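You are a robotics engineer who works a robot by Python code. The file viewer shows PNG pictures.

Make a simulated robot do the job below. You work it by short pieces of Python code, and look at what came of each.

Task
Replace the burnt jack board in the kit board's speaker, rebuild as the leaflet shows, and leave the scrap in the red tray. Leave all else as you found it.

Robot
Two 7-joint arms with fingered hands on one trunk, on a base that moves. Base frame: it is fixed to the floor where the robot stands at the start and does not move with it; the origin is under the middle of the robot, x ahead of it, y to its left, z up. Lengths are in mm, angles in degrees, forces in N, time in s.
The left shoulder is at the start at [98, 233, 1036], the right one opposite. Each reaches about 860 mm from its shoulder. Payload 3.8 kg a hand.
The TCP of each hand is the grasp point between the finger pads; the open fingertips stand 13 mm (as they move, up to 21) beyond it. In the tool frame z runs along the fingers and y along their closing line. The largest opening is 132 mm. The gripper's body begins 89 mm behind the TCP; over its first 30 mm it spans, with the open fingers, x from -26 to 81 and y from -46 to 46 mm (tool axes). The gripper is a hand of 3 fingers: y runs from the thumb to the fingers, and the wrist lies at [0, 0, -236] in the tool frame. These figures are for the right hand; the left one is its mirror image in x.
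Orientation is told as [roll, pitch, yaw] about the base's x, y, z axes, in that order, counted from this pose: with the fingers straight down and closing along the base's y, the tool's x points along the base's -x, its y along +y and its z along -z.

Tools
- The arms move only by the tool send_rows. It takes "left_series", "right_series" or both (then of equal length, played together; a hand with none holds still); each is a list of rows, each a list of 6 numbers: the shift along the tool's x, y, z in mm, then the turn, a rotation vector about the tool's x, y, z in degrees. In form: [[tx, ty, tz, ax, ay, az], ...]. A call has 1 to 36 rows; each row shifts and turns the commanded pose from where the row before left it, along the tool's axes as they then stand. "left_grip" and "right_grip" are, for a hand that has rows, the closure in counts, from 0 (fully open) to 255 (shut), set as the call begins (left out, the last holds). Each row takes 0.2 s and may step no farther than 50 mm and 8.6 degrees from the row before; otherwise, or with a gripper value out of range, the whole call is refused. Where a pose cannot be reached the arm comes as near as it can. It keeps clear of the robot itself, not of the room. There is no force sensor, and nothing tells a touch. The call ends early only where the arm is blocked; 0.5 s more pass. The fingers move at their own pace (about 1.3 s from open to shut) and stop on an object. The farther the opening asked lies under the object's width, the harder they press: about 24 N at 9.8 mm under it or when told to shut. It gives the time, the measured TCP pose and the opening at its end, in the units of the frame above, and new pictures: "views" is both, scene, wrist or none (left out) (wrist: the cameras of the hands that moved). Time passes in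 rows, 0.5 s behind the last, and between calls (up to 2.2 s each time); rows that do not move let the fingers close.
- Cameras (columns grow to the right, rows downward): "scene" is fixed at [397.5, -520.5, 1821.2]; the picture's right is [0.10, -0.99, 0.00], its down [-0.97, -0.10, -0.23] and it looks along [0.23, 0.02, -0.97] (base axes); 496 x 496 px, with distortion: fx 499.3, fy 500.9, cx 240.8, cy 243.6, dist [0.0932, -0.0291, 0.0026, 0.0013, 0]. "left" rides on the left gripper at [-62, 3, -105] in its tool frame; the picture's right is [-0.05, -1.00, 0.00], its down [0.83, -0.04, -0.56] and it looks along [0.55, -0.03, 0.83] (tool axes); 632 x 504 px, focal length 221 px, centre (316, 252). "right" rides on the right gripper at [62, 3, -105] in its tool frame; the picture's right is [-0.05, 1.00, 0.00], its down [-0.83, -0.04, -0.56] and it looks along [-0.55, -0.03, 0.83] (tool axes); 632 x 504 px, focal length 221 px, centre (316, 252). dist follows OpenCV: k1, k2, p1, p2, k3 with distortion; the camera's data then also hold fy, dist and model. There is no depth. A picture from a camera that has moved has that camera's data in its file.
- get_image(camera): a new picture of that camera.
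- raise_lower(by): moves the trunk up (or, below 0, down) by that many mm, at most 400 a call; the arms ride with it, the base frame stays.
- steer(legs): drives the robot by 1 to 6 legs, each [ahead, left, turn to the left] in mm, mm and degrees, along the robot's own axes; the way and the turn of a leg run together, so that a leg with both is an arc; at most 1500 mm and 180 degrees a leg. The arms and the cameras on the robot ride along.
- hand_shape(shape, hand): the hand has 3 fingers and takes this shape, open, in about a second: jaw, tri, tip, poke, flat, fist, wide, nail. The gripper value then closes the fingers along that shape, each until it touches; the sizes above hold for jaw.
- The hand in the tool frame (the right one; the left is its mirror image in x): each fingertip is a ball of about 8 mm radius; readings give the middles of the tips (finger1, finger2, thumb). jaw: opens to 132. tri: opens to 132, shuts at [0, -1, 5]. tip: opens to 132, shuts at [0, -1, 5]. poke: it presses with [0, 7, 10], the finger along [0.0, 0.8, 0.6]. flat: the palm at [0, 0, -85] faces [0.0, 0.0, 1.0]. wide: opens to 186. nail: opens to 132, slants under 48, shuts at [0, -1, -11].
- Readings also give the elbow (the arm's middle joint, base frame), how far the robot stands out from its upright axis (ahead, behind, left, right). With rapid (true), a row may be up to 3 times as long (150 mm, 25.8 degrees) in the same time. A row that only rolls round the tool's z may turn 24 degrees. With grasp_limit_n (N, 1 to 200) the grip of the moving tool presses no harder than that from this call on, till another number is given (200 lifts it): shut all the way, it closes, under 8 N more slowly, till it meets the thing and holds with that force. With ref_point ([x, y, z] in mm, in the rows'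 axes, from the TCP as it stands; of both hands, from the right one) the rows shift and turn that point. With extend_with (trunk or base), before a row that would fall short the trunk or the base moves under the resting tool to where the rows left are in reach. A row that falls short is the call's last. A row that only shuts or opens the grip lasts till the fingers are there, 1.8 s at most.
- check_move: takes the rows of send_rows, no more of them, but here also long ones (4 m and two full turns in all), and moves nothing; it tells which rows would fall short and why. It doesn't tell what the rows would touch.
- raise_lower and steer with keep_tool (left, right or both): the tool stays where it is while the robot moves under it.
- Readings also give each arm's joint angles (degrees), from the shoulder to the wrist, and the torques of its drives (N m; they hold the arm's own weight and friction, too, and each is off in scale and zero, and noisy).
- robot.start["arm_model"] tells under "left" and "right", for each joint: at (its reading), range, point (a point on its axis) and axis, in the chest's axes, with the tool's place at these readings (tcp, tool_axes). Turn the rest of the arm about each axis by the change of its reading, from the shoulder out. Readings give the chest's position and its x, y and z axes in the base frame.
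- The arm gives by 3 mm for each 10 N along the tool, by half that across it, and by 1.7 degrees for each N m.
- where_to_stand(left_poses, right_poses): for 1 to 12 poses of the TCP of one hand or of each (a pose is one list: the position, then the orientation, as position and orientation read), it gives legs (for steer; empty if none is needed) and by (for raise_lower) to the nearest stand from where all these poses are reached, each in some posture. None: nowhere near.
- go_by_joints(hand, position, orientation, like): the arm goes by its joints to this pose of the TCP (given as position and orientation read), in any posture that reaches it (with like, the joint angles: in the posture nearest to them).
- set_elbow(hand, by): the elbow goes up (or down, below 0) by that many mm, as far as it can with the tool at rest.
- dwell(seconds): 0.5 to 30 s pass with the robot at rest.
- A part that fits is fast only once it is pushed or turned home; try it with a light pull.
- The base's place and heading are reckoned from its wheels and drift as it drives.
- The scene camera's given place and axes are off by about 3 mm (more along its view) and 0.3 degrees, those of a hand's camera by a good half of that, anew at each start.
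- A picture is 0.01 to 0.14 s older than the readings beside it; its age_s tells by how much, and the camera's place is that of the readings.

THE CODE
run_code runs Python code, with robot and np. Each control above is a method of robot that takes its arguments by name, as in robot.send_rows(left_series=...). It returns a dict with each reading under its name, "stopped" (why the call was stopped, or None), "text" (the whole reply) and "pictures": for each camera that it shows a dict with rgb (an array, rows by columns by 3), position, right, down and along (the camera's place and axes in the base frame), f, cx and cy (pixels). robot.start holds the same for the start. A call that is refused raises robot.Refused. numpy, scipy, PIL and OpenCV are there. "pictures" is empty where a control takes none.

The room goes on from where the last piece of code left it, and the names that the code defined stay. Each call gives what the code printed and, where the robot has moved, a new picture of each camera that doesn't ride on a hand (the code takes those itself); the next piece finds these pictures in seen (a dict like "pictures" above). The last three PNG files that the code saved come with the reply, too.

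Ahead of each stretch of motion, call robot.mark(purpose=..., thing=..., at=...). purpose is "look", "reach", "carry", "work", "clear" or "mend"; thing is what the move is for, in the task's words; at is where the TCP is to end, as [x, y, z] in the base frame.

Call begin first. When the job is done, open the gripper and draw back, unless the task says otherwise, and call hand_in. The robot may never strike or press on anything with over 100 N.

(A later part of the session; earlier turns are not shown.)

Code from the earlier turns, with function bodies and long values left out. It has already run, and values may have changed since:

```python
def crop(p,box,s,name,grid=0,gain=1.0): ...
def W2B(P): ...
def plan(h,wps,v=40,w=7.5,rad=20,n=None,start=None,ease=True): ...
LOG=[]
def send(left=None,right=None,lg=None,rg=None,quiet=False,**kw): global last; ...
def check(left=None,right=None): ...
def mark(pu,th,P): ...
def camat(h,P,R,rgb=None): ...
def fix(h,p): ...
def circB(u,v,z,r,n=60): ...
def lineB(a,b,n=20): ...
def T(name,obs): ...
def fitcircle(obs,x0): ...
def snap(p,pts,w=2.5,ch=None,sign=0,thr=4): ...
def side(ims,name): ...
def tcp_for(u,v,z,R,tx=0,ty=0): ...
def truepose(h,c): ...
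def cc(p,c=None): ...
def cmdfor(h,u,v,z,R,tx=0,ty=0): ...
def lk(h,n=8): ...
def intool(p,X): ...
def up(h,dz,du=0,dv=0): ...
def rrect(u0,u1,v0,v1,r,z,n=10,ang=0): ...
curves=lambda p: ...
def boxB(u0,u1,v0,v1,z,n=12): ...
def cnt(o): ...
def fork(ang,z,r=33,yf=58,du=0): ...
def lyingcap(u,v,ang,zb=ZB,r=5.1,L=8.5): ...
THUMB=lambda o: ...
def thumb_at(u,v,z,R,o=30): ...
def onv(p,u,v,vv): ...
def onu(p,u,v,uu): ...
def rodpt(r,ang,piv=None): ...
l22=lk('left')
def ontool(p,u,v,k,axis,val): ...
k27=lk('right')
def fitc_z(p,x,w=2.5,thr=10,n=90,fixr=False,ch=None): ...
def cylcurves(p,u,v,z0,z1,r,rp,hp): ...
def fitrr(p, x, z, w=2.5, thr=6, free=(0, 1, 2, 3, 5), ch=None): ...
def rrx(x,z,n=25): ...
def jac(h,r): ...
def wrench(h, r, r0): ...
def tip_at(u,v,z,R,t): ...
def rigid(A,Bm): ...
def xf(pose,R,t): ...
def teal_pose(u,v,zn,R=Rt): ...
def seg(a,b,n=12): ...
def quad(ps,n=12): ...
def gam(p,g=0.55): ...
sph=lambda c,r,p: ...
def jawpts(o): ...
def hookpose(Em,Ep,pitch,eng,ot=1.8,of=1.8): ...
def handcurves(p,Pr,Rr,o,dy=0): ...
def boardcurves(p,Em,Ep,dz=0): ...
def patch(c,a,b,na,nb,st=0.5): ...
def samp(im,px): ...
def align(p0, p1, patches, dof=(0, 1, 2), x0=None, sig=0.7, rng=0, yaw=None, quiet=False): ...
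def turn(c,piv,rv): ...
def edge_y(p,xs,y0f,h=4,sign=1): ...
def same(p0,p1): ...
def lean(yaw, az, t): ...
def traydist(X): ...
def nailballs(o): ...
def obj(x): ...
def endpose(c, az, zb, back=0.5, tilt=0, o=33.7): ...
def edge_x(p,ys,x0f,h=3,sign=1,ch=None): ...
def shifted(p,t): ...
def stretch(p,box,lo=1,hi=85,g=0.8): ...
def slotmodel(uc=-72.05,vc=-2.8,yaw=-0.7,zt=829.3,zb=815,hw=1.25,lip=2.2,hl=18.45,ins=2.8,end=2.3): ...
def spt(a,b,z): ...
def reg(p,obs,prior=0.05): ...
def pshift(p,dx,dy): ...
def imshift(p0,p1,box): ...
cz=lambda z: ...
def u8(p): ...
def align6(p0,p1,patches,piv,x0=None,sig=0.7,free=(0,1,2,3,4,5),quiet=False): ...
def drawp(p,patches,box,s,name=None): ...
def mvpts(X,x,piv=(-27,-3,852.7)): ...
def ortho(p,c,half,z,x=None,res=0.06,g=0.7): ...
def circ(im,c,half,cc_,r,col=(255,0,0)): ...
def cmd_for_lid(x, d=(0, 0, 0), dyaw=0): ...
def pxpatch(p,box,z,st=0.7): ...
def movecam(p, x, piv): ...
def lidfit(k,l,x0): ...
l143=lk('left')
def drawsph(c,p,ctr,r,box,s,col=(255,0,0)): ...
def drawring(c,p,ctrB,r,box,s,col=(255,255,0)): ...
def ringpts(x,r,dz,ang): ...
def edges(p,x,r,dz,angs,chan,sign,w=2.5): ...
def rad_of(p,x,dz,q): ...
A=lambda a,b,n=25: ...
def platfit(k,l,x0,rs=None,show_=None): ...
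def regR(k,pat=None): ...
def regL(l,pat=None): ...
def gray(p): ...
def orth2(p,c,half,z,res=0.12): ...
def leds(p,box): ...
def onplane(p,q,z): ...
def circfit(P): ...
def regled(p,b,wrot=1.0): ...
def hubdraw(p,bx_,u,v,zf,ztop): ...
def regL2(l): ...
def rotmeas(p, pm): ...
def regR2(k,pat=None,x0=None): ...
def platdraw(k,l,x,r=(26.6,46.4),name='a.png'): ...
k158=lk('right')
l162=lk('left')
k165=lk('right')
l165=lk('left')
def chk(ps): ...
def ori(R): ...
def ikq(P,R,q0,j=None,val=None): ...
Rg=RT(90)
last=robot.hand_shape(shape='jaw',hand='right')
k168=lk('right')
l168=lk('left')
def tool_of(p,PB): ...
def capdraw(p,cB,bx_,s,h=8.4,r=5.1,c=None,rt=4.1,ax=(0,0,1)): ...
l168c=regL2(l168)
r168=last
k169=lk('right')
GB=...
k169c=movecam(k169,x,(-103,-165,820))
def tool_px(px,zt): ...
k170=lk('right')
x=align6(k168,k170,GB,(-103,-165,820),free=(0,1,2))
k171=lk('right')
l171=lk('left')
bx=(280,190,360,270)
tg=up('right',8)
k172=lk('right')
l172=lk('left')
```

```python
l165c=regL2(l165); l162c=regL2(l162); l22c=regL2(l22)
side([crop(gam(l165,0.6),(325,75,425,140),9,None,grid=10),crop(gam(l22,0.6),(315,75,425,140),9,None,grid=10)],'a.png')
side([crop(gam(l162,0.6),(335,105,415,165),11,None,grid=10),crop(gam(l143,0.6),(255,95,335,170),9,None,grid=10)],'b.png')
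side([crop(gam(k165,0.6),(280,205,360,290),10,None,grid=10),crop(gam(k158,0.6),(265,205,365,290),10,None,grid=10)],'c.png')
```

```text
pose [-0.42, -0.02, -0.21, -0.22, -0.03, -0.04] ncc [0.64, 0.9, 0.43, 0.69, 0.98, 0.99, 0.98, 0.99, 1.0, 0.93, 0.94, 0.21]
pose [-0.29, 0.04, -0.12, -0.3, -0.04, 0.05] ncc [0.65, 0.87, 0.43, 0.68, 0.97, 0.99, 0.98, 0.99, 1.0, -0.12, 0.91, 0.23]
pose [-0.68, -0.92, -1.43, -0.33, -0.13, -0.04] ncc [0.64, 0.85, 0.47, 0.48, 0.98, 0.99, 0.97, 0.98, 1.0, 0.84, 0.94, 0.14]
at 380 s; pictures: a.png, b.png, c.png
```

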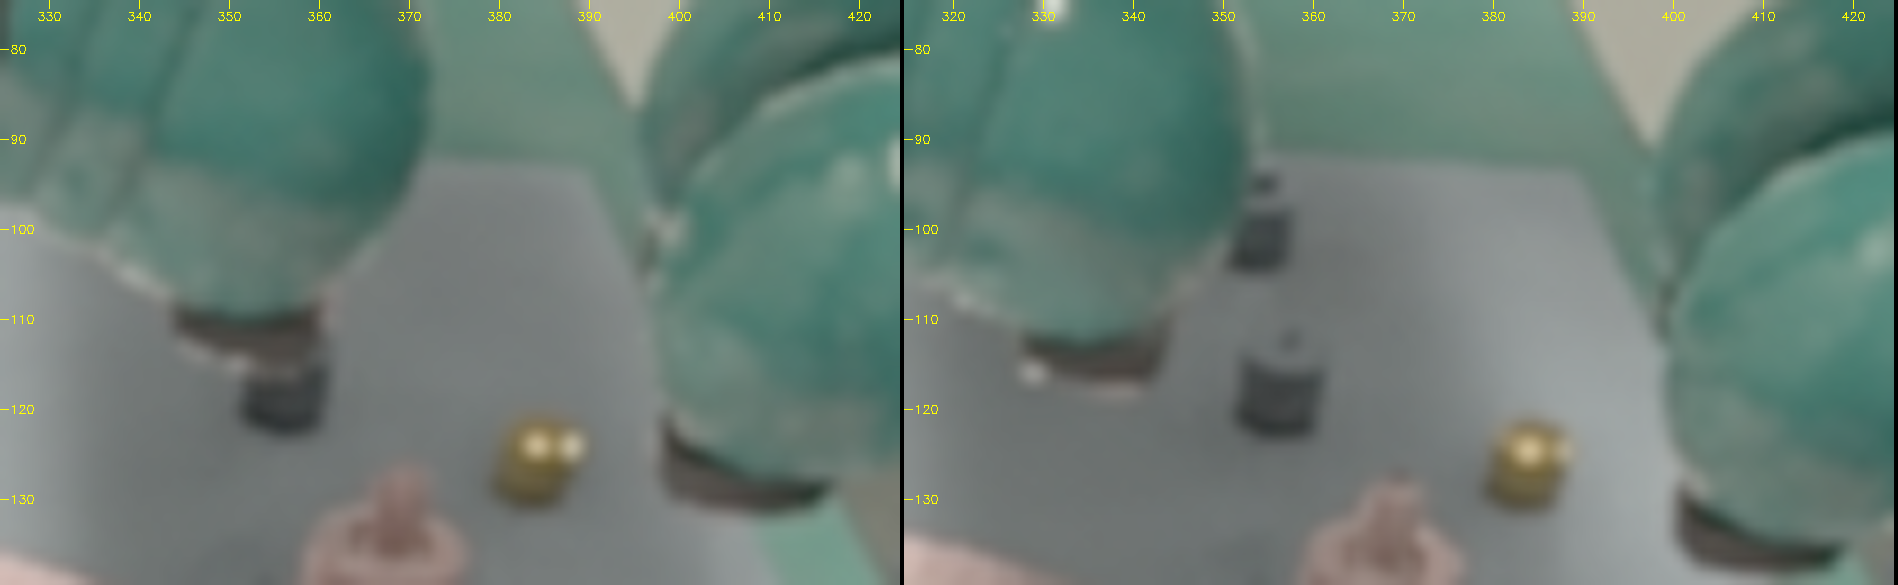

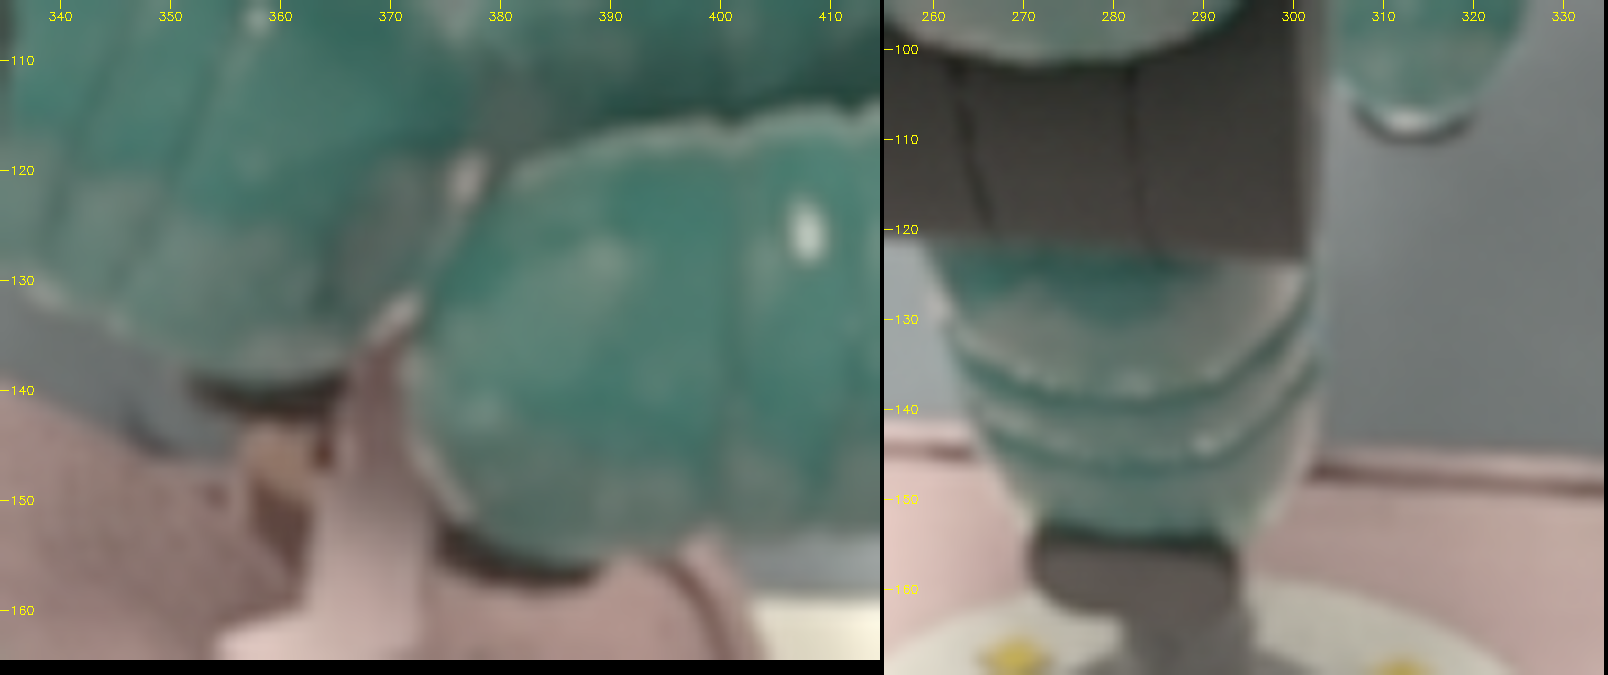

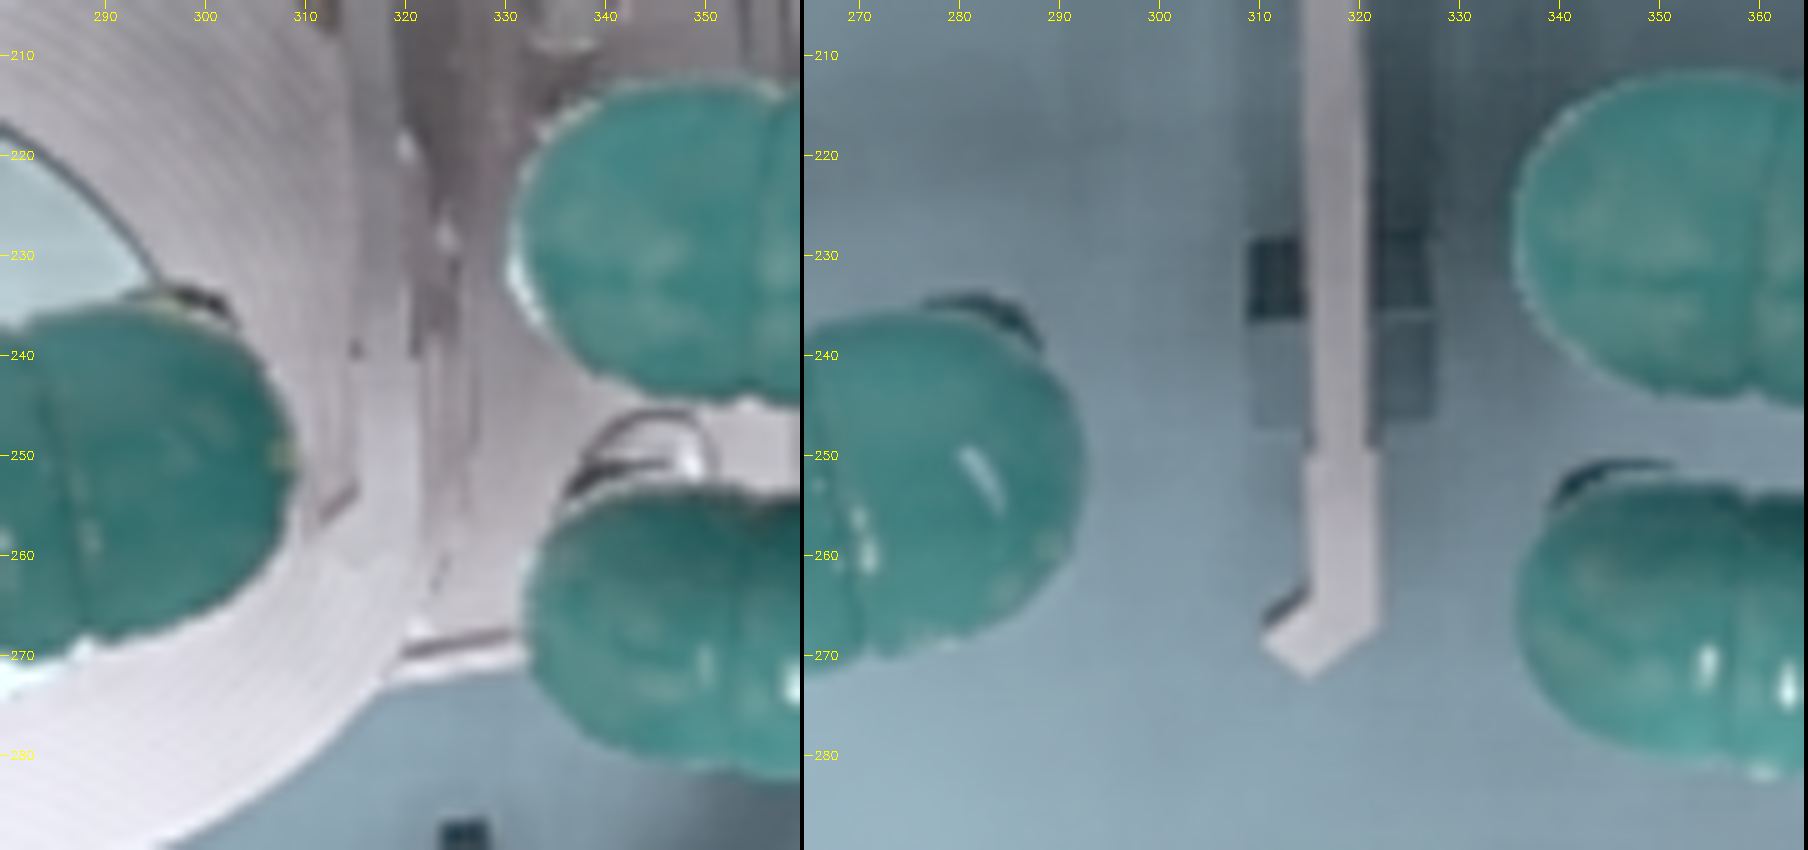

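```python
for z in (-4,-3,-2,-1):
    print(z,'thumb nail side',np.round(tool_px((297,233.3),z),1),'corner',np.round(tool_px((301.8,235),z),1),'front',np.round(tool_px((303.6,238),z),1),'| f2 side',np.round(tool_px((343,250.3),z),1),'corner',np.round(tool_px((337.5,252),z),1),'front',np.round(tool_px((335.8,254.5),z),1))
print('balls: thumb front',np.round(tool_px((309.2,250),-12.5),1),'f1 front',np.round(tool_px((330.5,228),-11),1),'f2 front',np.round(tool_px((332,266),-11),1))
def ray_tool(l,px,cmd,xt):
    P,R=truepose('right',cmd); d=np.array(l['along'])+(px[0]-l['cx'])/l['f']*np.array(l['right'])+(px[1]-l['cy'])/l['f']*np.array(l['down'])
    o=R.T@(l['position']-P); d=R.T@d; return np.round(o+d*(xt-o[0])/d[0],1)
for xt in (-4,-5,-6): print('thumb nail near edge, bottom',xt,ray_tool(l165c,(357,116.5),k165['cmd'],xt),ray_tool(l165c,(347,114),k165['cmd'],xt),'front',ray_tool(l165c,(360.5,112),k165['cmd'],xt+3))
for xt in (-16,-17,-18): print('f2 nail near edge, bottom',xt,ray_tool(l165c,(403,130.8),k165['cmd'],xt),ray_tool(l165c,(413,131.6),k165['cmd'],xt),'front',ray_tool(l165c,(398,125),k165['cmd'],xt+3))
i=[j for j,(r,c) in enumerate(LOG) if np.allclose(c['right'][0],k165['cmd'][0])][0]; print(LOG[i][0]['right_fingertips'],LOG[i][0]['right_opening'])
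for r,c in LOG:
    if r['right_shape']=='nail': print(r['right_opening'],r['right_fingertips'],np.round(W2B(c['right'][0]),1))
```

```text
ail near edge, bottom -6 [ -6.  -10.   -3.3] [ -6.  -14.8  -3.7] front [-3.  -8.8 -4.2]
f2 nail near edge, bottom -16 [-16.   10.4  -4.1] [-16.   14.5  -4.4] front [-13.    8.1  -4.9]
f2 nail near edge, bottom -17 [-17.   10.2  -4.6] [-17.   14.3  -4.8] front [-14.    7.9  -5.3]
f2 nail near edge, bottom -18 [-18.  10.  -5.] [-18.   14.   -5.2] front [-15.    7.7  -5.7]
[[12.2, 12.4, -10.2], [-11.9, 12.7, -10.1], [-0.2, -14.5, -11.1]] 9.0
20.3 [[11.6, 17.0, -11.2], [-11.7, 16.8, -10.9], [0.6, -19.9, -12.8]] [-51.3 -10.  884.5]
10.4 [[11.5, 13.4, -11.3], [-11.5, 12.8, -10.8], [0.2, -14.2, -11.8]] [-52.9 -10.6 859.8]
10.4 [[11.5, 13.4, -11.3], [-11.5, 12.8, -10.8], [0.2, -14.2, -11.8]] [-52.9 -10.6 859.3]
0.0 [[12.2, 5.7, -10.8], [-12.3, 5.9, -10.7], [0.5, -9.1, -11.8]] [-52.9 -10.6 859.3]
0.0 [[12.2, 5.7, -10.8], [-11.9, 7.4, -10.4], [0.5, -9.1, -11.8]] [-52.9 -10.6 873.3]
0.0 [[12.2, 5.7, -10.8], [-11.9, 7.4, -10.4], [0.5, -9.1, -11.8]] [  12.  -130.9  837.8]
0.0 [[12.2, 5.7, -10.8], [-11.7, 6.0, -10.6], [0.5, -9.1, -11.8]] [  11.8 -130.3  820.2]
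13.8 [[12.0, 14.9, -11.7], [-11.7, 15.9, -10.0], [-0.1, -16.0, -12.2]] [  11.8 -130.3  820.2]
13.8 [[12.0, 14.9, -11.7], [-12.3, 14.9, -11.0], [-0.1, -16.0, -12.2]] [   5. -105.  885.]
23.5 [[12.0, 16.4, -10.8], [-12.4, 17.7, -11.2], [0.0, -27.5, -12.5]] [-65.  -13.4 872.4]
14.6 [[11.4, 15.2, -11.3], [-12.1, 15.2, -11.0], [-0.4, -15.9, -12.0]] [-66.9 -14.8 851.6]
0.0 [[11.7, 6.6, -10.9], [-11.7, 8.1, -11.1], [0.2, -8.6, -12.6]] [-66.9 -14.8 851.6]
0.0 [[11.7, 6.6, -10.9], [-12.3, 6.5, -11.1], [0.2, -8.6, -12.6]] [-65.4 -13.3 858.2]
0.0 [[11.7, 6.6, -10.9], [-12.3, 6.5, -11.1], [0.2, -8.6, -12.6]] [151. 180. 862.]
0.0 [[11.7, 6.6, -10.9], [-12.3, 6.5, -11.1], [-0.3, -8.6, -10.2]] [148.4 167.9 830.4]
0.0 [[11.7, 6.6, -10.9], [-12.3, 6.5, -11.1], [-0.3, -8.6, -10.2]] [148.4 167.9 827.4]
0.0 [[11.7, 6.6, -10.9], [-12.3, 6.5, -11.1], [-0.3, -8.6, -10.2]] [148.4 167.9 826.7]
15.4 [[12.1, 15.9, -11.2], [-11.8, 15.8, -10.4], [-0.2, -16.7, -11.7]] [148.4 167.9 826.7]
15.5 [[12.1, 15.9, -11.2], [-11.8, 15.8, -10.4], [-0.2, -16.7, -11.7]] [113.4 127.9 881.7]
10.1 [[12.0, 12.2, -11.1], [-12.2, 13.0, -10.6], [0.0, -13.5, -11.9]] [-53.7  -1.7 859.5]
10.1 [[12.0, 12.2, -11.1], [-12.2, 13.0, -10.6], [-0.3, -12.5, -11.9]] [-54.6  -2.1 845.5]
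10.6 [[12.0, 12.2, -11.1], [-12.2, 13.0, -10.6], [-0.3, -13.7, -12.3]] [-54.6  -2.1 841.5]
0.0 [[11.9, 2.7, -14.6], [-11.7, 8.7, -10.2], [0.5, -8.8, -11.9]] [-54.6  -2.1 841.5]
9.4 [[11.8, 12.7, -9.4], [-12.2, 13.5, -10.4], [-0.1, -13.5, -11.6]] [-54.6  -2.1 841.5]
8.8 [[11.8, 12.7, -9.4], [-11.5, 13.0, -9.9], [-0.1, -13.5, -11.6]] [-54.5  -0.8 841. ]
3.1 [[11.7, 9.7, -9.4], [-12.7, 10.4, -10.1], [-0.1, -11.4, -12.5]] [-54.5  -0.8 841. ]
3.9 [[11.5, 9.1, -10.8], [-11.6, 8.3, -10.6], [-0.1, -12.6, -12.8]] [-54.5  -0.8 852. ]
3.9 [[12.0, 10.1, -10.1], [-12.4, 9.9, -10.1], [-0.1, -11.2, -12.9]] [ 90.7 148.3 828.4]
3.9 [[12.0, 10.1, -10.1], [-12.4, 9.9, -10.1], [-0.2, -10.9, -12.5]] [ 90.7 148.3 823.8]
7.3 [[12.0, 12.3, -10.7], [-12.1, 13.6, -10.2], [-0.5, -13.4, -11.9]] [ 90.7 148.3 823.8]
7.3 [[12.0, 12.3, -10.7], [-12.1, 13.6, -10.2], [-0.5, -13.4, -11.9]] [ 90.7 147.3 858.8]
43.4 [[11.6, 30.8, -9.5], [-11.1, 31.0, -9.9], [0.4, -32.0, -12.7]] [-67.8  13.8 872.4]
26.1 [[12.0, 21.4, -11.2], [-11.5, 20.6, -10.5], [0.2, -22.9, -12.0]] [120.8 242.  818.4]
27.0 [[12.0, 21.4, -11.2], [-11.7, 22.4, -10.6], [-0.1, -21.8, -12.3]] [120.  242.3 811.9]
12.0 [[11.9, 14.3, -10.9], [-12.3, 15.2, -10.1], [-0.5, -12.7, -13.2]] [120.  242.3 811.9]
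0.0 [[12.8, 5.8, -10.9], [-11.5, 6.0, -11.4], [0.2, -5.6, -13.0]] [120.  242.3 835.9]
26.1 [[11.8, 20.8, -10.8], [-11.9, 20.9, -10.9], [-0.4, -22.8, -12.5]] [117.5 240.6 810.9]
12.8 [[12.1, 16.1, -10.8], [-12.6, 17.0, -9.9], [-0.5, -12.9, -12.9]] [117.5 240.6 810.9]
10.6 [[11.9, 13.4, -11.0], [-11.6, 13.9, -12.2], [-0.2, -9.5, -14.0]] [118.2 240.6 812.2]
24.7 [[11.7, 21.7, -10.6], [-12.3, 21.2, -10.9], [-0.2, -24.1, -11.4]] [118.2 240.6 813.7]
26.3 [[11.7, 21.7, -10.6], [-12.3, 21.2, -10.9], [-0.2, -23.0, -11.6]] [117.3 239.4 810.3]
14.0 [[11.9, 13.2, -10.9], [-11.3, 13.9, -10.9], [0.0, -18.6, -12.2]] [117.3 239.4 809.5]
13.7 [[11.9, 13.2, -10.9], [-11.3, 13.9, -10.9], [0.0, -18.6, -12.2]] [117.3 239.4 833.5]
13.7 [[11.9, 13.2, -10.9], [-11.3, 13.9, -10.9], [0.0, -18.6, -12.2]] [199.7 460.9 832.9]
21.9 [[12.3, 19.6, -11.4], [-12.8, 19.6, -10.1], [0.2, -21.5, -11.7]] [186. 444. 872.]
8.6 [[12.0, 12.0, -11.4], [-12.9, 12.5, -11.3], [0.4, -14.5, -10.9]] [ 90.7 147.3 839.8]
8.6 [[12.0, 12.0, -11.4], [-12.9, 12.5, -11.3], [0.4, -14.5, -10.9]] [ 89.5 148.6 824.1]
8.6 [[12.0, 12.0, -11.4], [-12.9, 12.5, -11.3], [0.4, -14.5, -10.9]] [ 89.8 148.9 825.2]
3.0 [[11.6, 10.0, -11.2], [-11.5, 10.4, -9.7], [-0.6, -11.5, -11.0]] [ 89.8 148.9 825.2]
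3.1 [[11.3, 10.6, -10.0], [-11.5, 10.4, -9.7], [-0.6, -11.5, -11.0]] [ 89.8 148.9 837.2]
2.7 [[11.3, 10.6, -10.0], [-11.5, 10.4, -9.7], [-0.6, -11.5, -11.0]] [-55.1  -1.  852. ]
2.7 [[11.3, 10.6, -10.0], [-11.5, 10.4, -9.7], [-0.6, -11.5, -11.0]] [-55.4  -0.4 846.5]
2.7 [[11.3, 10.6, -10.0], [-11.5, 10.4, -9.7], [-0.6, -11.5, -11.0]] [-55.6  -0.3 840.3]
3.0 [[11.3, 10.6, -10.0], [-11.5, 10.4, -9.7], [-0.6, -11.5, -11.0]] [-55.6  -0.3 838.8]
2.6 [[11.3, 10.6, -10.0], [-11.5, 10.4, -9.7], [-0.6, -11.5, -11.0]] [-55.6  -0.3 843.7]
2.6 [[12.4, 10.3, -11.3], [-11.5, 10.4, -9.7], [-0.6, -11.5, -11.0]] [-55.6  -0.3 840.9]
9.1 [[12.0, 13.3, -9.7], [-12.6, 12.6, -9.6], [-0.1, -15.4, -10.2]] [-55.6  -0.3 848.3]
0.1 [[12.5, 1.7, -12.8], [-12.2, 1.2, -13.4], [0.3, -4.1, -14.6]] [-55.6  -0.3 847.3]
0.1 [[12.5, 1.7, -12.8], [-11.7, 0.9, -14.6], [0.1, -2.0, -15.1]] [-55.6  -0.3 836.3]
0.1 [[12.3, 1.7, -12.2], [-11.9, 1.7, -11.8], [-0.3, -3.5, -13.9]] [-55.6  -0.3 848.3]
8.9 [[11.6, 12.9, -11.9], [-11.8, 13.1, -11.4], [0.1, -13.4, -11.8]] [-55.6  -0.3 841. ]
3.8 [[12.3, 9.9, -9.8], [-12.3, 10.2, -10.0], [-0.6, -11.3, -11.9]] [-55.6  -0.3 841. ]
3.8 [[12.3, 10.6, -11.1], [-12.3, 10.2, -10.0], [-0.6, -11.3, -11.9]] [-55.6  -0.3 842.5]
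3.8 [[12.3, 10.6, -11.1], [-12.3, 10.2, -10.0], [-0.6, -11.3, -11.9]] [-55.6  -0.3 840.6]
9.1 [[11.6, 12.8, -9.8], [-11.4, 13.3, -10.0], [0.2, -14.4, -10.6]] [-55.6  -1.3 868.3]
13.4 [[12.3, 16.3, -10.5], [-11.3, 15.8, -10.2], [0.7, -16.7, -10.3]] [148.4 167.9 838.7]
13.4 [[12.3, 16.3, -10.5], [-11.3, 15.8, -10.2], [0.7, -16.7, -10.3]] [146.7 168.6 827.5]
13.4 [[12.3, 16.3, -10.5], [-11.3, 15.8, -10.2], [0.7, -16.7, -10.3]] [147.8 168.7 827.1]
0.0 [[11.9, 7.1, -10.5], [-12.1, 7.2, -10.9], [-0.3, -9.3, -11.8]] [147.8 168.7 827.1]
0.0 [[11.9, 7.1, -10.5], [-12.1, 7.2, -10.9], [-0.3, -9.3, -11.8]] [147.8 168.7 837.1]
0.0 [[11.9, 7.1, -10.5], [-12.1, 7.2, -10.9], [0.0, -9.0, -11.3]] [-66.6 -13.3 857.2]
0.0 [[11.9, 7.1, -10.5], [-12.1, 7.2, -10.9], [0.0, -9.0, -11.3]] [-68.1 -10.6 853.2]
0.0 [[11.9, 7.1, -10.5], [-12.1, 7.2, -10.9], [-0.1, -9.9, -12.1]] [-68.6 -10.5 848.7]
0.0 [[11.9, 7.1, -10.5], [-12.1, 7.2, -10.9], [-0.1, -9.9, -12.1]] [-68.6 -10.5 847.9]
12.2 [[12.0, 14.4, -10.7], [-11.3, 14.0, -11.3], [-0.2, -14.8, -12.4]] [-60.6  -2.5 881.9]
23.2 [[12.0, 15.9, -10.4], [-11.6, 15.5, -10.8], [0.5, -26.1, -12.3]] [  11.8 -130.3  835.2]
14.1 [[12.7, 15.0, -10.3], [-12.3, 14.6, -11.6], [0.1, -15.5, -12.5]] [  11.1 -130.4  820.5]
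0.1 [[12.1, 6.7, -11.0], [-12.3, 6.7, -10.9], [-0.3, -8.2, -11.2]] [  11.1 -130.4  820.5]
0.1 [[11.2, 5.5, -10.4], [-12.1, 7.5, -9.7], [-0.3, -8.2, -11.2]] [  11.1 -130.4  832.5]
0.1 [[11.2, 5.5, -10.4], [-11.8, 6.4, -9.7], [-0.3, -8.2, -11.2]] [-53.7 -10.6 872.3]
0.1 [[11.2, 5.5, -10.4], [-12.4, 6.6, -11.0], [0.0, -9.0, -11.2]] [-53.5 -10.7 865.3]
0.1 [[11.2, 5.5, -10.4], [-12.4, 6.6, -11.0], [0.0, -9.0, -11.2]] [-54.  -10.6 858.9]
9.0 [[12.2, 12.4, -10.2], [-11.9, 12.7, -10.1], [-0.2, -14.5, -11.1]] [-54.  -10.6 884.9]
9.0 [[12.2, 12.4, -10.2], [-11.9, 12.7, -10.1], [-0.2, -14.5, -11.1]] [-54.  -10.6 884.9]
9.0 [[12.2, 12.4, -10.2], [-11.9, 12.7, -10.1], [-0.2, -14.5, -11.1]] [-103.2 -159.1  880.2]
at 380 s; pictures: none, as the robot has not moved
```

```python
for z in (-4,-3,-2):
    print(z,'thumb nail side',np.round(tool_px((297,233.3),z),1),'corner',np.round(tool_px((301.8,235),z),1),'front',np.round(tool_px((303.6,238),z),1),'| f2 side',np.round(tool_px((343,250.3),z),1),'corner',np.round(tool_px((337.5,252),z),1),'front',np.round(tool_px((335.8,254.5),z),1))
print('balls: thumb front',np.round(tool_px((309.2,250),-12.5),1),'f1 front',np.round(tool_px((330.5,228),-11),1),'f2 front',np.round(tool_px((332,266),-11),1))
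for xt in (-4,-5,-6): print('thumb nail near edge, bottom',xt,ray_tool(l165c,(357,116.5),k165['cmd'],xt),ray_tool(l165c,(347,114),k165['cmd'],xt),'front',ray_tool(l165c,(360.5,112),k165['cmd'],xt+3))
for xt in (-16,-17,-18): print('f2',xt,ray_tool(l165c,(403,130.8),k165['cmd'],xt),ray_tool(l165c,(413,131.6),k165['cmd'],xt),'front',ray_tool(l165c,(398,125),k165['cmd'],xt+3))
print('ball bottoms',ray_tool(l165c,(352,109.5),k165['cmd'],-4),ray_tool(l165c,(411,127.5),k165['cmd'],-16))
print('k172 cap',end=' '); print(onplane(k172,np.array([318.2,218.0]),820.3))
side([crop(gam(k172,0.6),(295,195,345,245),14,None,grid=10),crop(gam(l172,0.6),(370,110,400,140),20,None,grid=10),crop(gam(l168,0.6),(370,110,400,140),20,None,grid=10)],'a.png')
```

```text
-4 thumb nail side [  6.  -11.9  -4. ] corner [ 4.8 -9.4 -4. ] front [ 2.9 -8.6 -4. ] | f2 side [-6.1 12.8 -4. ] corner [-7.1  9.8 -4. ] front [-8.8  8.8 -4. ]
-3 thumb nail side [  5.4 -12.   -3. ] corner [ 4.2 -9.5 -3. ] front [ 2.3 -8.7 -3. ] | f2 side [-6.8 12.9 -3. ] corner [-7.8  9.8 -3. ] front [-9.5  8.9 -3. ]
-2 thumb nail side [  4.9 -12.1  -2. ] corner [ 3.7 -9.6 -2. ] front [ 1.8 -8.8 -2. ] | f2 side [-7.5 13.1 -2. ] corner [-8.5  9.9 -2. ] front [-10.2   9.   -2. ]
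balls: thumb front [  0.6  -5.5 -12.5] f1 front [ 11.9   5.6 -11. ] f2 front [-11.5   6.2 -11. ]
thumb nail near edge, bottom -4 [ -4.  -10.   -2.5] [ -4.  -14.8  -3. ] front [-1.  -8.7 -3.4]
thumb nail near edge, bottom -5 [ -5.  -10.   -2.9] [ -5.  -14.8  -3.4] front [-2.  -8.8 -3.8]
thumb nail near edge, bottom -6 [ -6.  -10.   -3.3] [ -6.  -14.8  -3.7] front [-3.  -8.8 -4.2]
f2 -16 [-16.   10.4  -4.1] [-16.   14.5  -4.4] front [-13.    8.1  -4.9]
f2 -17 [-17.   10.2  -4.6] [-17.   14.3  -4.8] front [-14.    7.9  -5.3]
f2 -18 [-18.  10.  -5.] [-18.   14.   -5.2] front [-15.    7.7  -5.7]
ball bottoms [ -4.  -12.8  -5.1] [-16.   13.1  -5.8]
k172 cap [[-103.3 -166.   820.3]]
at 380 s; pictures: a.png
```

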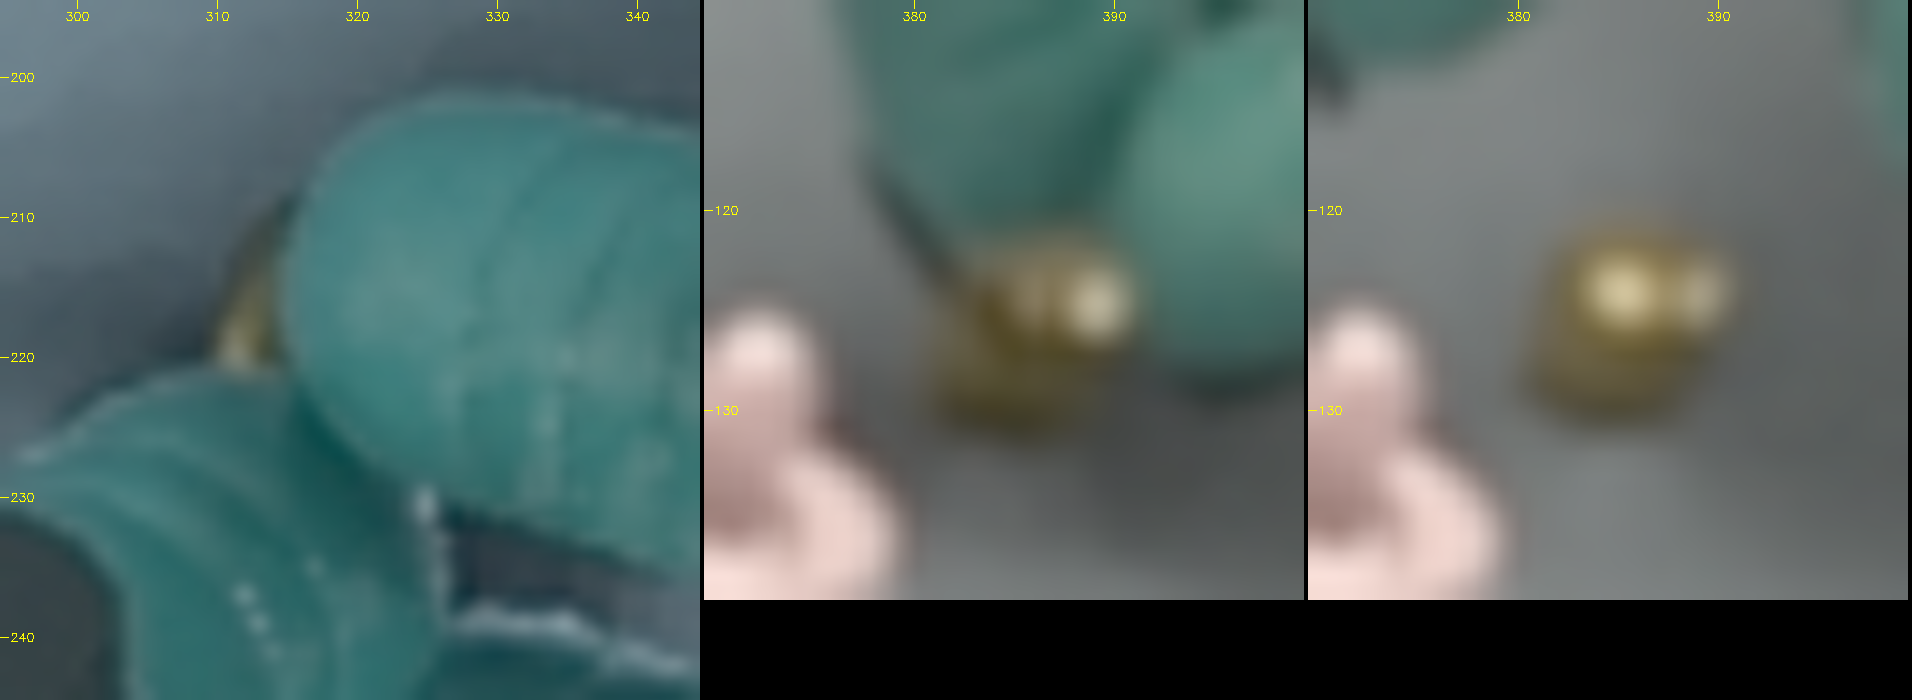

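```python
N0=cmdfor('right',-103.4,-165.9,812.8,Rg,6.2,0.0)
top=(N0[0]+np.array([0,0,38.]),Rg); hov=(N0[0]+np.array([0,0,9.]),Rg)
print(W2B(N0[0]))
check(right=plan('right',[top],v=10)+plan('right',[hov,N0],v=10,start=top))
mark('mend','gold cap',hov[0])
send(right=plan('right',[top],v=9),grasp_limit_n=200)
last=robot.hand_shape(shape='nail',hand='right')
send(right=plan('right',[up('right',-6),hov],v=5,n=11),rg=cnt(7))
k173=lk('right'); l173=lk('left')
print(last['right_fingertips'])
side([crop(gam(k173,0.7),(275,195,365,285),10,None,grid=10),crop(gam(l173,0.7),(360,95,420,145),14,None,grid=10)],'a.png')
```

```text
[-103.2 -159.9  813.2]
10 every row is in reach
right fingertips at the last pose, as now bent (base frame): [[556.0, -497.0, 809.0], [560.0, -473.0, 810.0], [569.0, -486.0, 811.0]]
right B [-103.5 -160.6  852.6] err [-0.3 -0.7  1.4] [-0.   0.1  0. ] open 0.0 q [123.8, 100.6, -84.4, 136.6, -75.9, 83.1, 63.0] elbow [-261.4 -411.1 1118. ]
right B [-102.  -159.7  822.9] err [1.2 0.2 0.7] [-0.   0.2  0. ] open 8.2 q [119.7, 99.6, -86.1, 137.5, -80.6, 79.3, 64.0] elbow [-257.3 -413.4 1108.9]
right settled B [-102.9 -158.3  822.8] minus cmd [0.3 1.6 0.6] [0.02, 0.05, -0.03]
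left settled B [-24.2  27.5 833.7] minus cmd [-0.4  0.1  0.2] [-0.01, 0.01, -0.06]
[[11.7, 10.4, -11.1], [-11.9, 10.4, -10.8], [0.3, -14.3, -13.0]]
at 385 s; pictures: scene, a.png
```

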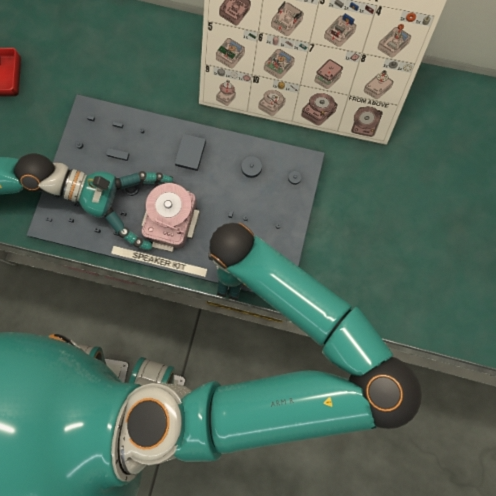

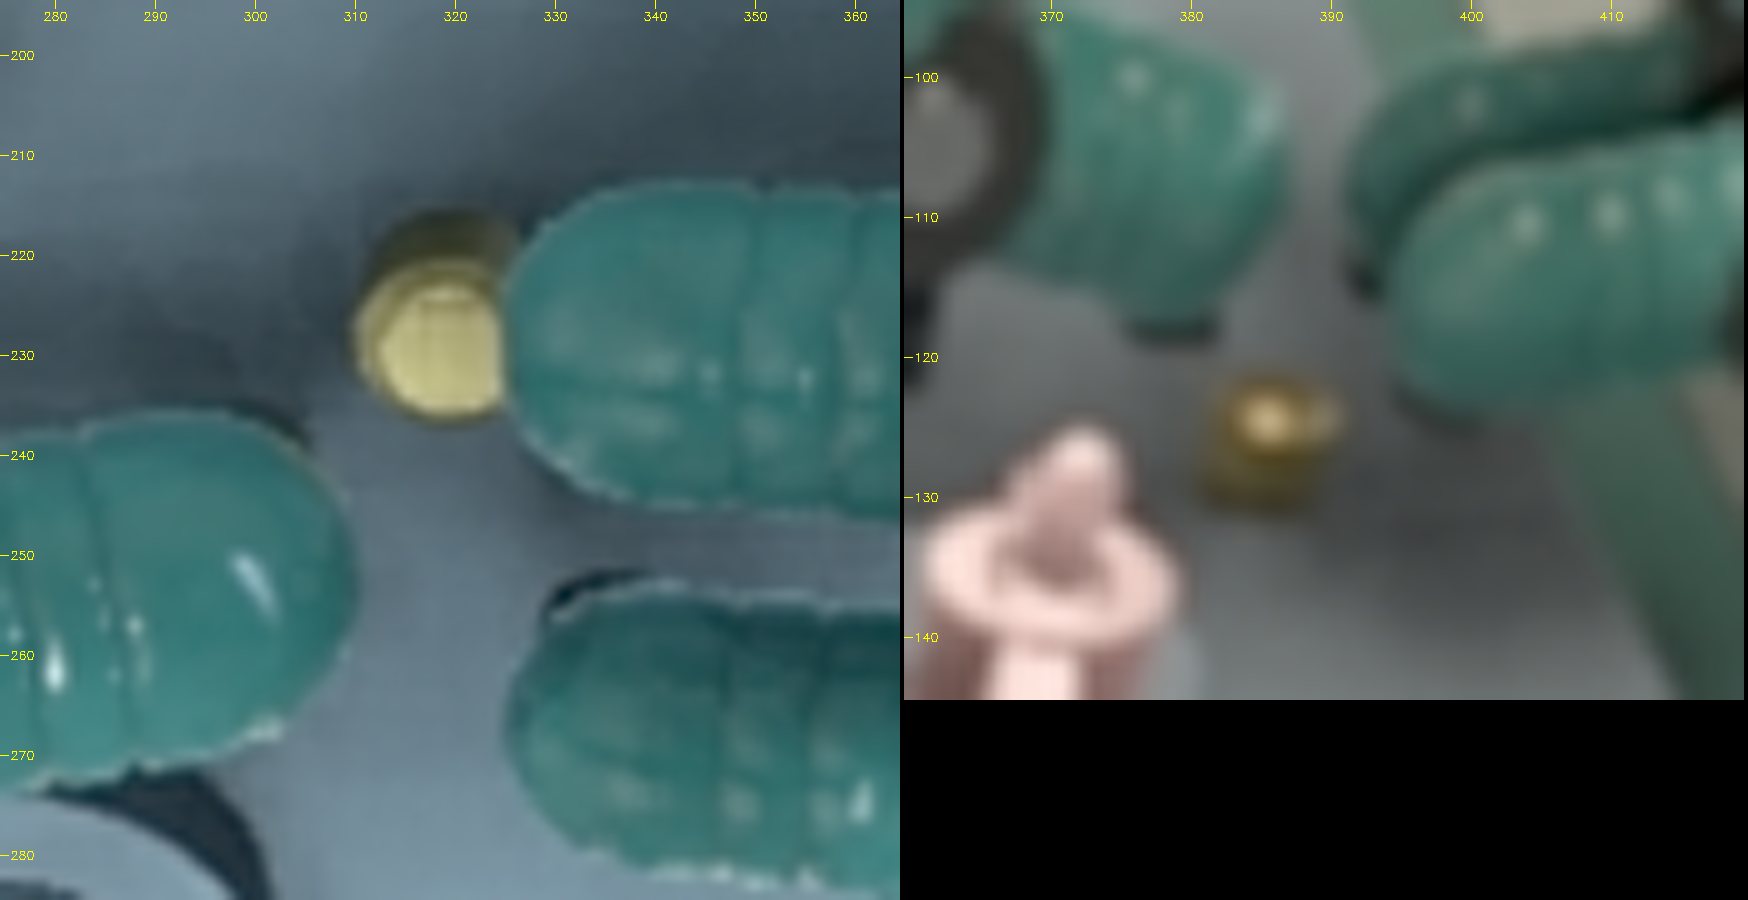

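```python
GB2=[GB[0],GB[2],GB[3]]
x=align6(k168,k173,GB2,(-103,-165,820),free=(0,1,2)); k173c=movecam(k173,x,(-103,-165,820))
l173c=regL2(l173)
r=T('cap top',[(k173c,319.2,229.6),(l173c,386.0,122.6)])
for z in (0.5,1.5,2.5): print(z,np.round(tool_px((319.2,229.6),z),2))
print('nails in left view: thumb',ray_tool(l173c,(380,119.3),k173['cmd'],-5),'f2',ray_tool(l173c,(398,125.2),k173['cmd'],-17),'f1',ray_tool(l173c,(393,116),k173['cmd'],7.5),'cap bottom front',ray_tool(l173c,(384.5,131.3),k173['cmd'],1.0),'top back',ray_tool(l173c,(386,121.2),k173['cmd'],10))
print('f2 nail front',tool_px((328.6,255.5),-3),'thumb nail front',tool_px((305.5,238.5),-3))
```

```text
pose [-0.2, -0.21, 0.56, 0.0, 0.0, 0.0] ncc [0.98, 1.0, 0.97]
pose [-1.67, 0.5, -0.07, -0.06, -0.04, -0.0] ncc [0.62, 0.96, 0.51, 0.97, 0.99, 0.99, 0.98, 0.99, 0.97, 0.68, 0.96, 0.73]
cap top [-103.3 -164.4  820.3] [0.1, 0.1]
0.5 [5.2 0.  0.5]
1.5 [ 4.7 -0.   1.5]
2.5 [ 4.1 -0.   2.5]
nails in left view: thumb [ -5.  -10.4  -5.5] f2 [-17.    6.9  -5.7] f1 [ 7.5  6.6 -4.7] cap bottom front [1.  0.1 9.4] top back [10.   1.2  2.2]
f2 nail front [-10.    4.7  -3. ] thumb nail front [ 2.  -7.7 -3. ]
at 385 s; pictures: none, as the robot has not moved
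```

```python
r173=last
p1=up('right',-2.5,-0.7,1.3); tg=up('right',-10.3,-0.7,1.3)
mark('mend','gold cap',tg[0])
send(right=[p1]+plan('right',[tg],v=2.5,start=p1))
k174=lk('right'); l174=lk('left')
print(last['right_fingertips'],wrench('right',last,r173))
x=align6(k168,k174,GB2,(-103,-165,820),free=(0,1,2)); k174c=movecam(k174,x,(-103,-165,820))
side([crop(gam(k174,0.7),(275,195,365,285),10,None,grid=10),crop(gam(l174,0.6),(360,100,420,150),14,None,grid=10)],'a.png')
```

```text
right B [-104.1 -158.5  812.1] err [-0.2  0.1  0.2] [-0.   0.2  0. ] open 7.1 q [118.2, 99.0, -86.7, 137.8, -82.3, 78.0, 64.7] elbow [-253.3 -411.7 1108. ]
right settled B [-105.2 -156.8  812.8] minus cmd [-1.3  1.8  0.9] [-0.02, 0.14, 0.02]
left settled B [-24.2  27.5 833.6] minus cmd [-0.4  0.1  0.1] [-0.0, 0.02, -0.06]
[[11.4, 11.4, -9.7], [-11.9, 10.7, -11.5], [-0.4, -13.5, -11.9]] [  -2.2   -1.5    2.4  286.9 -434.   -32.2]
pose [-0.37, -0.19, 0.5, 0.0, 0.0, 0.0] ncc [0.96, 1.0, 0.84]
at 387 s; pictures: scene, a.png
```

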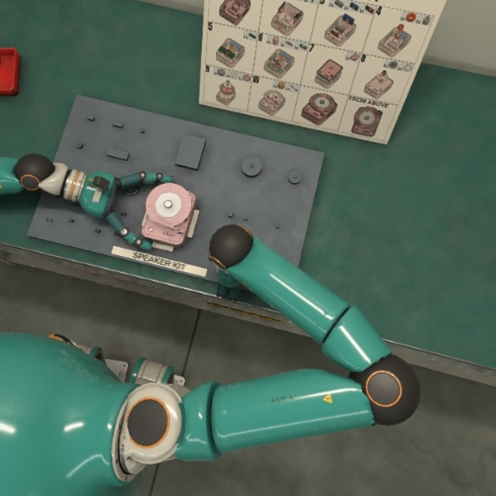

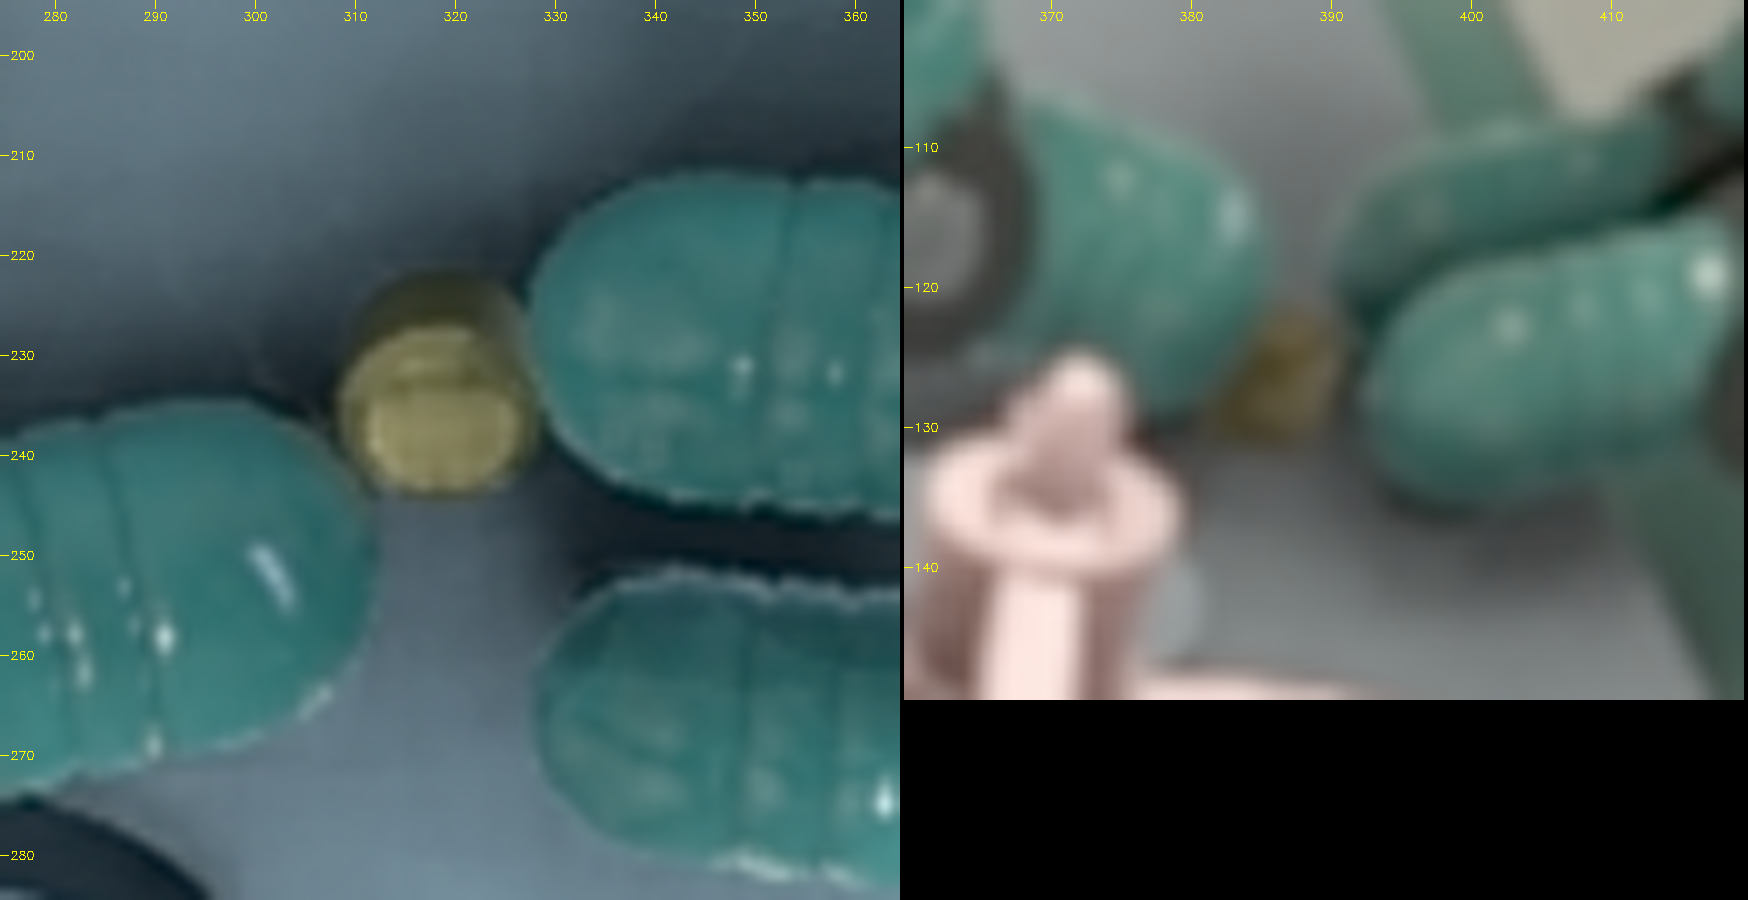

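```python
tg=up('right',0,0.1,0.4)
mark('mend','gold cap',tg[0])
send(right=[tg],quiet=True)
send(right=[tg],rg=255,grasp_limit_n=4)
k175=lk('right'); l175=lk('left')
print(last['right_fingertips'],wrench('right',last,r173))
side([crop(gam(k175,0.6),(275,195,365,285),10,None,grid=10),crop(gam(l175,0.6),(360,100,420,150),14,None,grid=10)],'a.png')
```

```text
right B [-104.1 -158.6  812.4] err [-0.3 -0.4  0.5] [ 0.   0.1 -0. ] open 0.9 q [118.3, 99.0, -86.6, 137.8, -82.3, 78.1, 64.7] elbow [-253.3 -411.7 1108. ]
right settled B [-105.2 -156.8  813. ] minus cmd [-1.4  1.4  1.1] [-0.02, 0.1, 0.0]
left settled B [-24.2  27.5 833.6] minus cmd [-0.4  0.1  0.1] [-0.01, 0.02, -0.06]
[[11.6, 9.6, -10.0], [-12.8, 7.3, -10.8], [-0.4, -9.4, -12.2]] [  -0.6    0.1   -1.    -7.4 -207.2   -1.1]
at 388 s; pictures: scene, a.png
```

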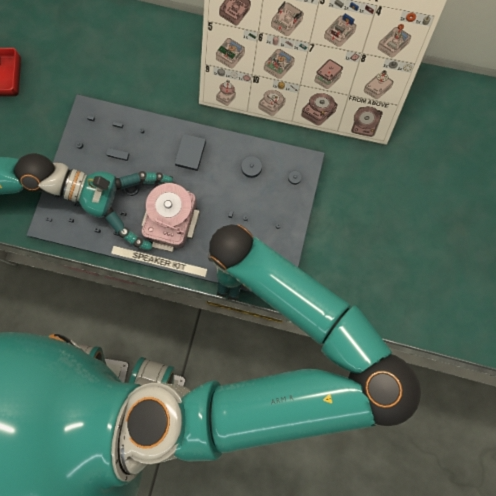

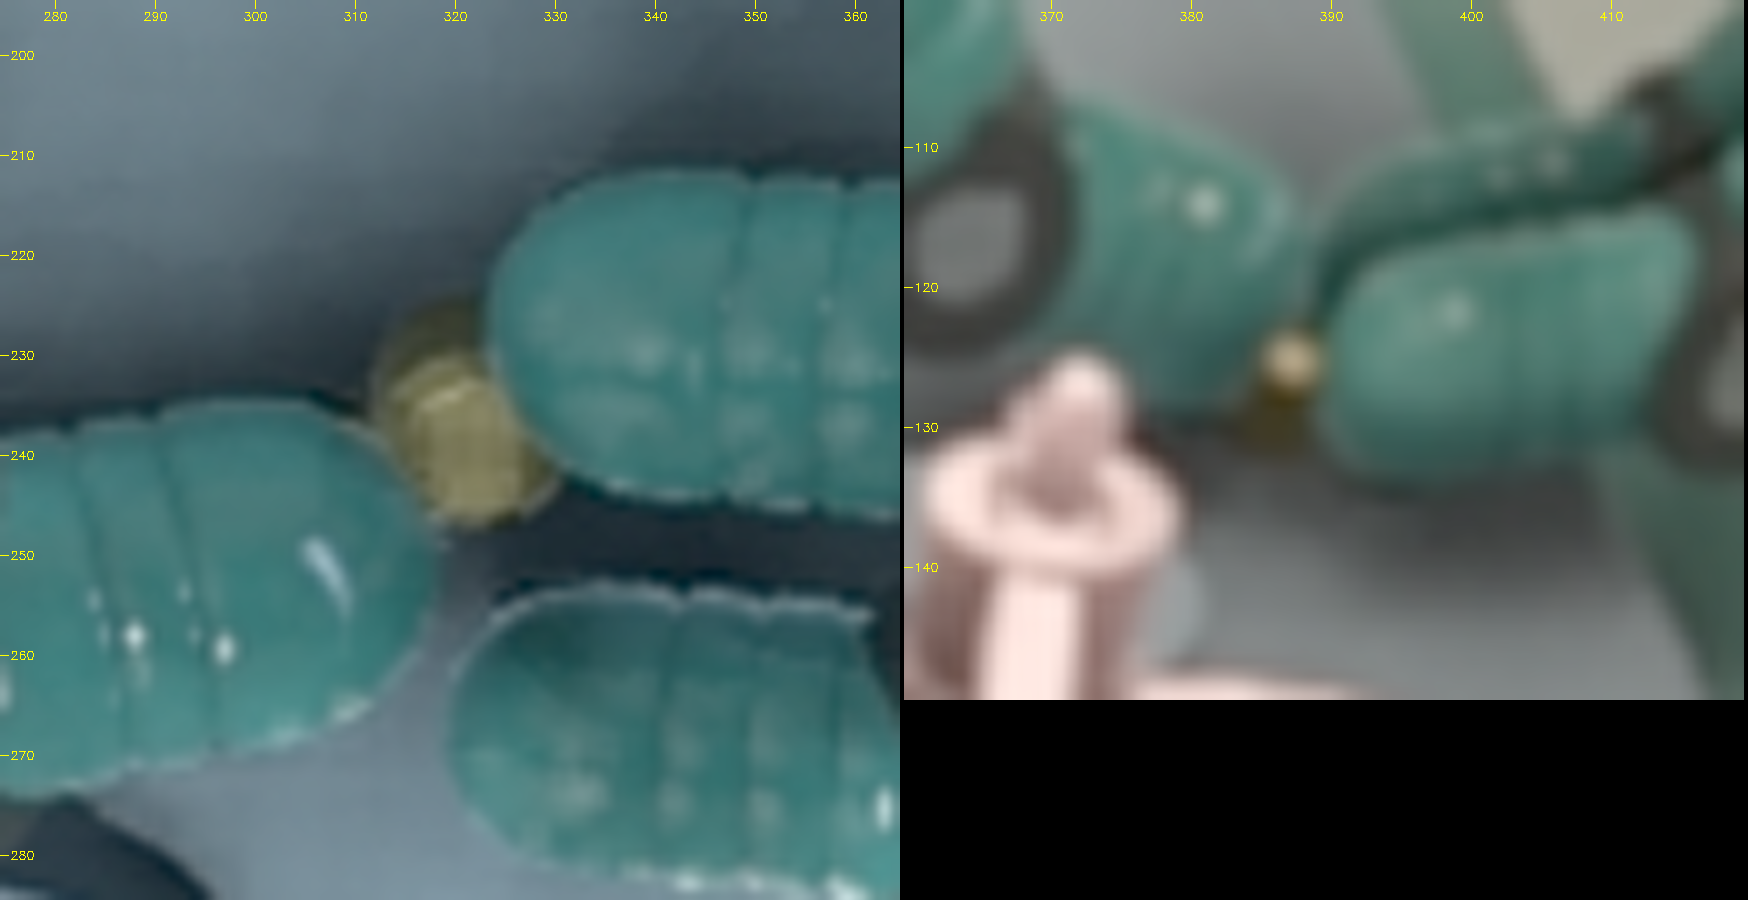

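```python
tg=up('right',5)
mark('carry','gold cap',tg[0])
send(right=plan('right',[tg],v=1.5))
k176=lk('right'); l176=lk('left')
print(last['right_fingertips'])
side([crop(gam(k175,0.6),(295,210,345,260),11,None,grid=10),crop(gam(k176,0.6),(295,210,345,260),11,None,grid=10),crop(gam(l176,0.6),(360,100,420,150),11,None,grid=10)],'a.png')
```

```text
right B [-103.2 -156.6  817.2] err [0.6 1.6 0.3] [0.  0.  0.1] open 0.9 q [118.8, 99.1, -86.1, 137.8, -81.5, 78.7, 64.8] elbow [-256.4 -407.6 1105.5]
right settled B [-103.7 -157.8  818.2] minus cmd [0.1 0.4 1.3] [-0.04, -0.01, 0.13]
left settled B [-24.3  27.5 833.7] minus cmd [-0.5  0.1  0.2] [-0.01, 0.01, -0.06]
[[11.6, 9.6, -10.0], [-12.7, 6.0, -11.3], [-0.4, -9.4, -12.2]]
at 389 s; pictures: scene, a.png
```

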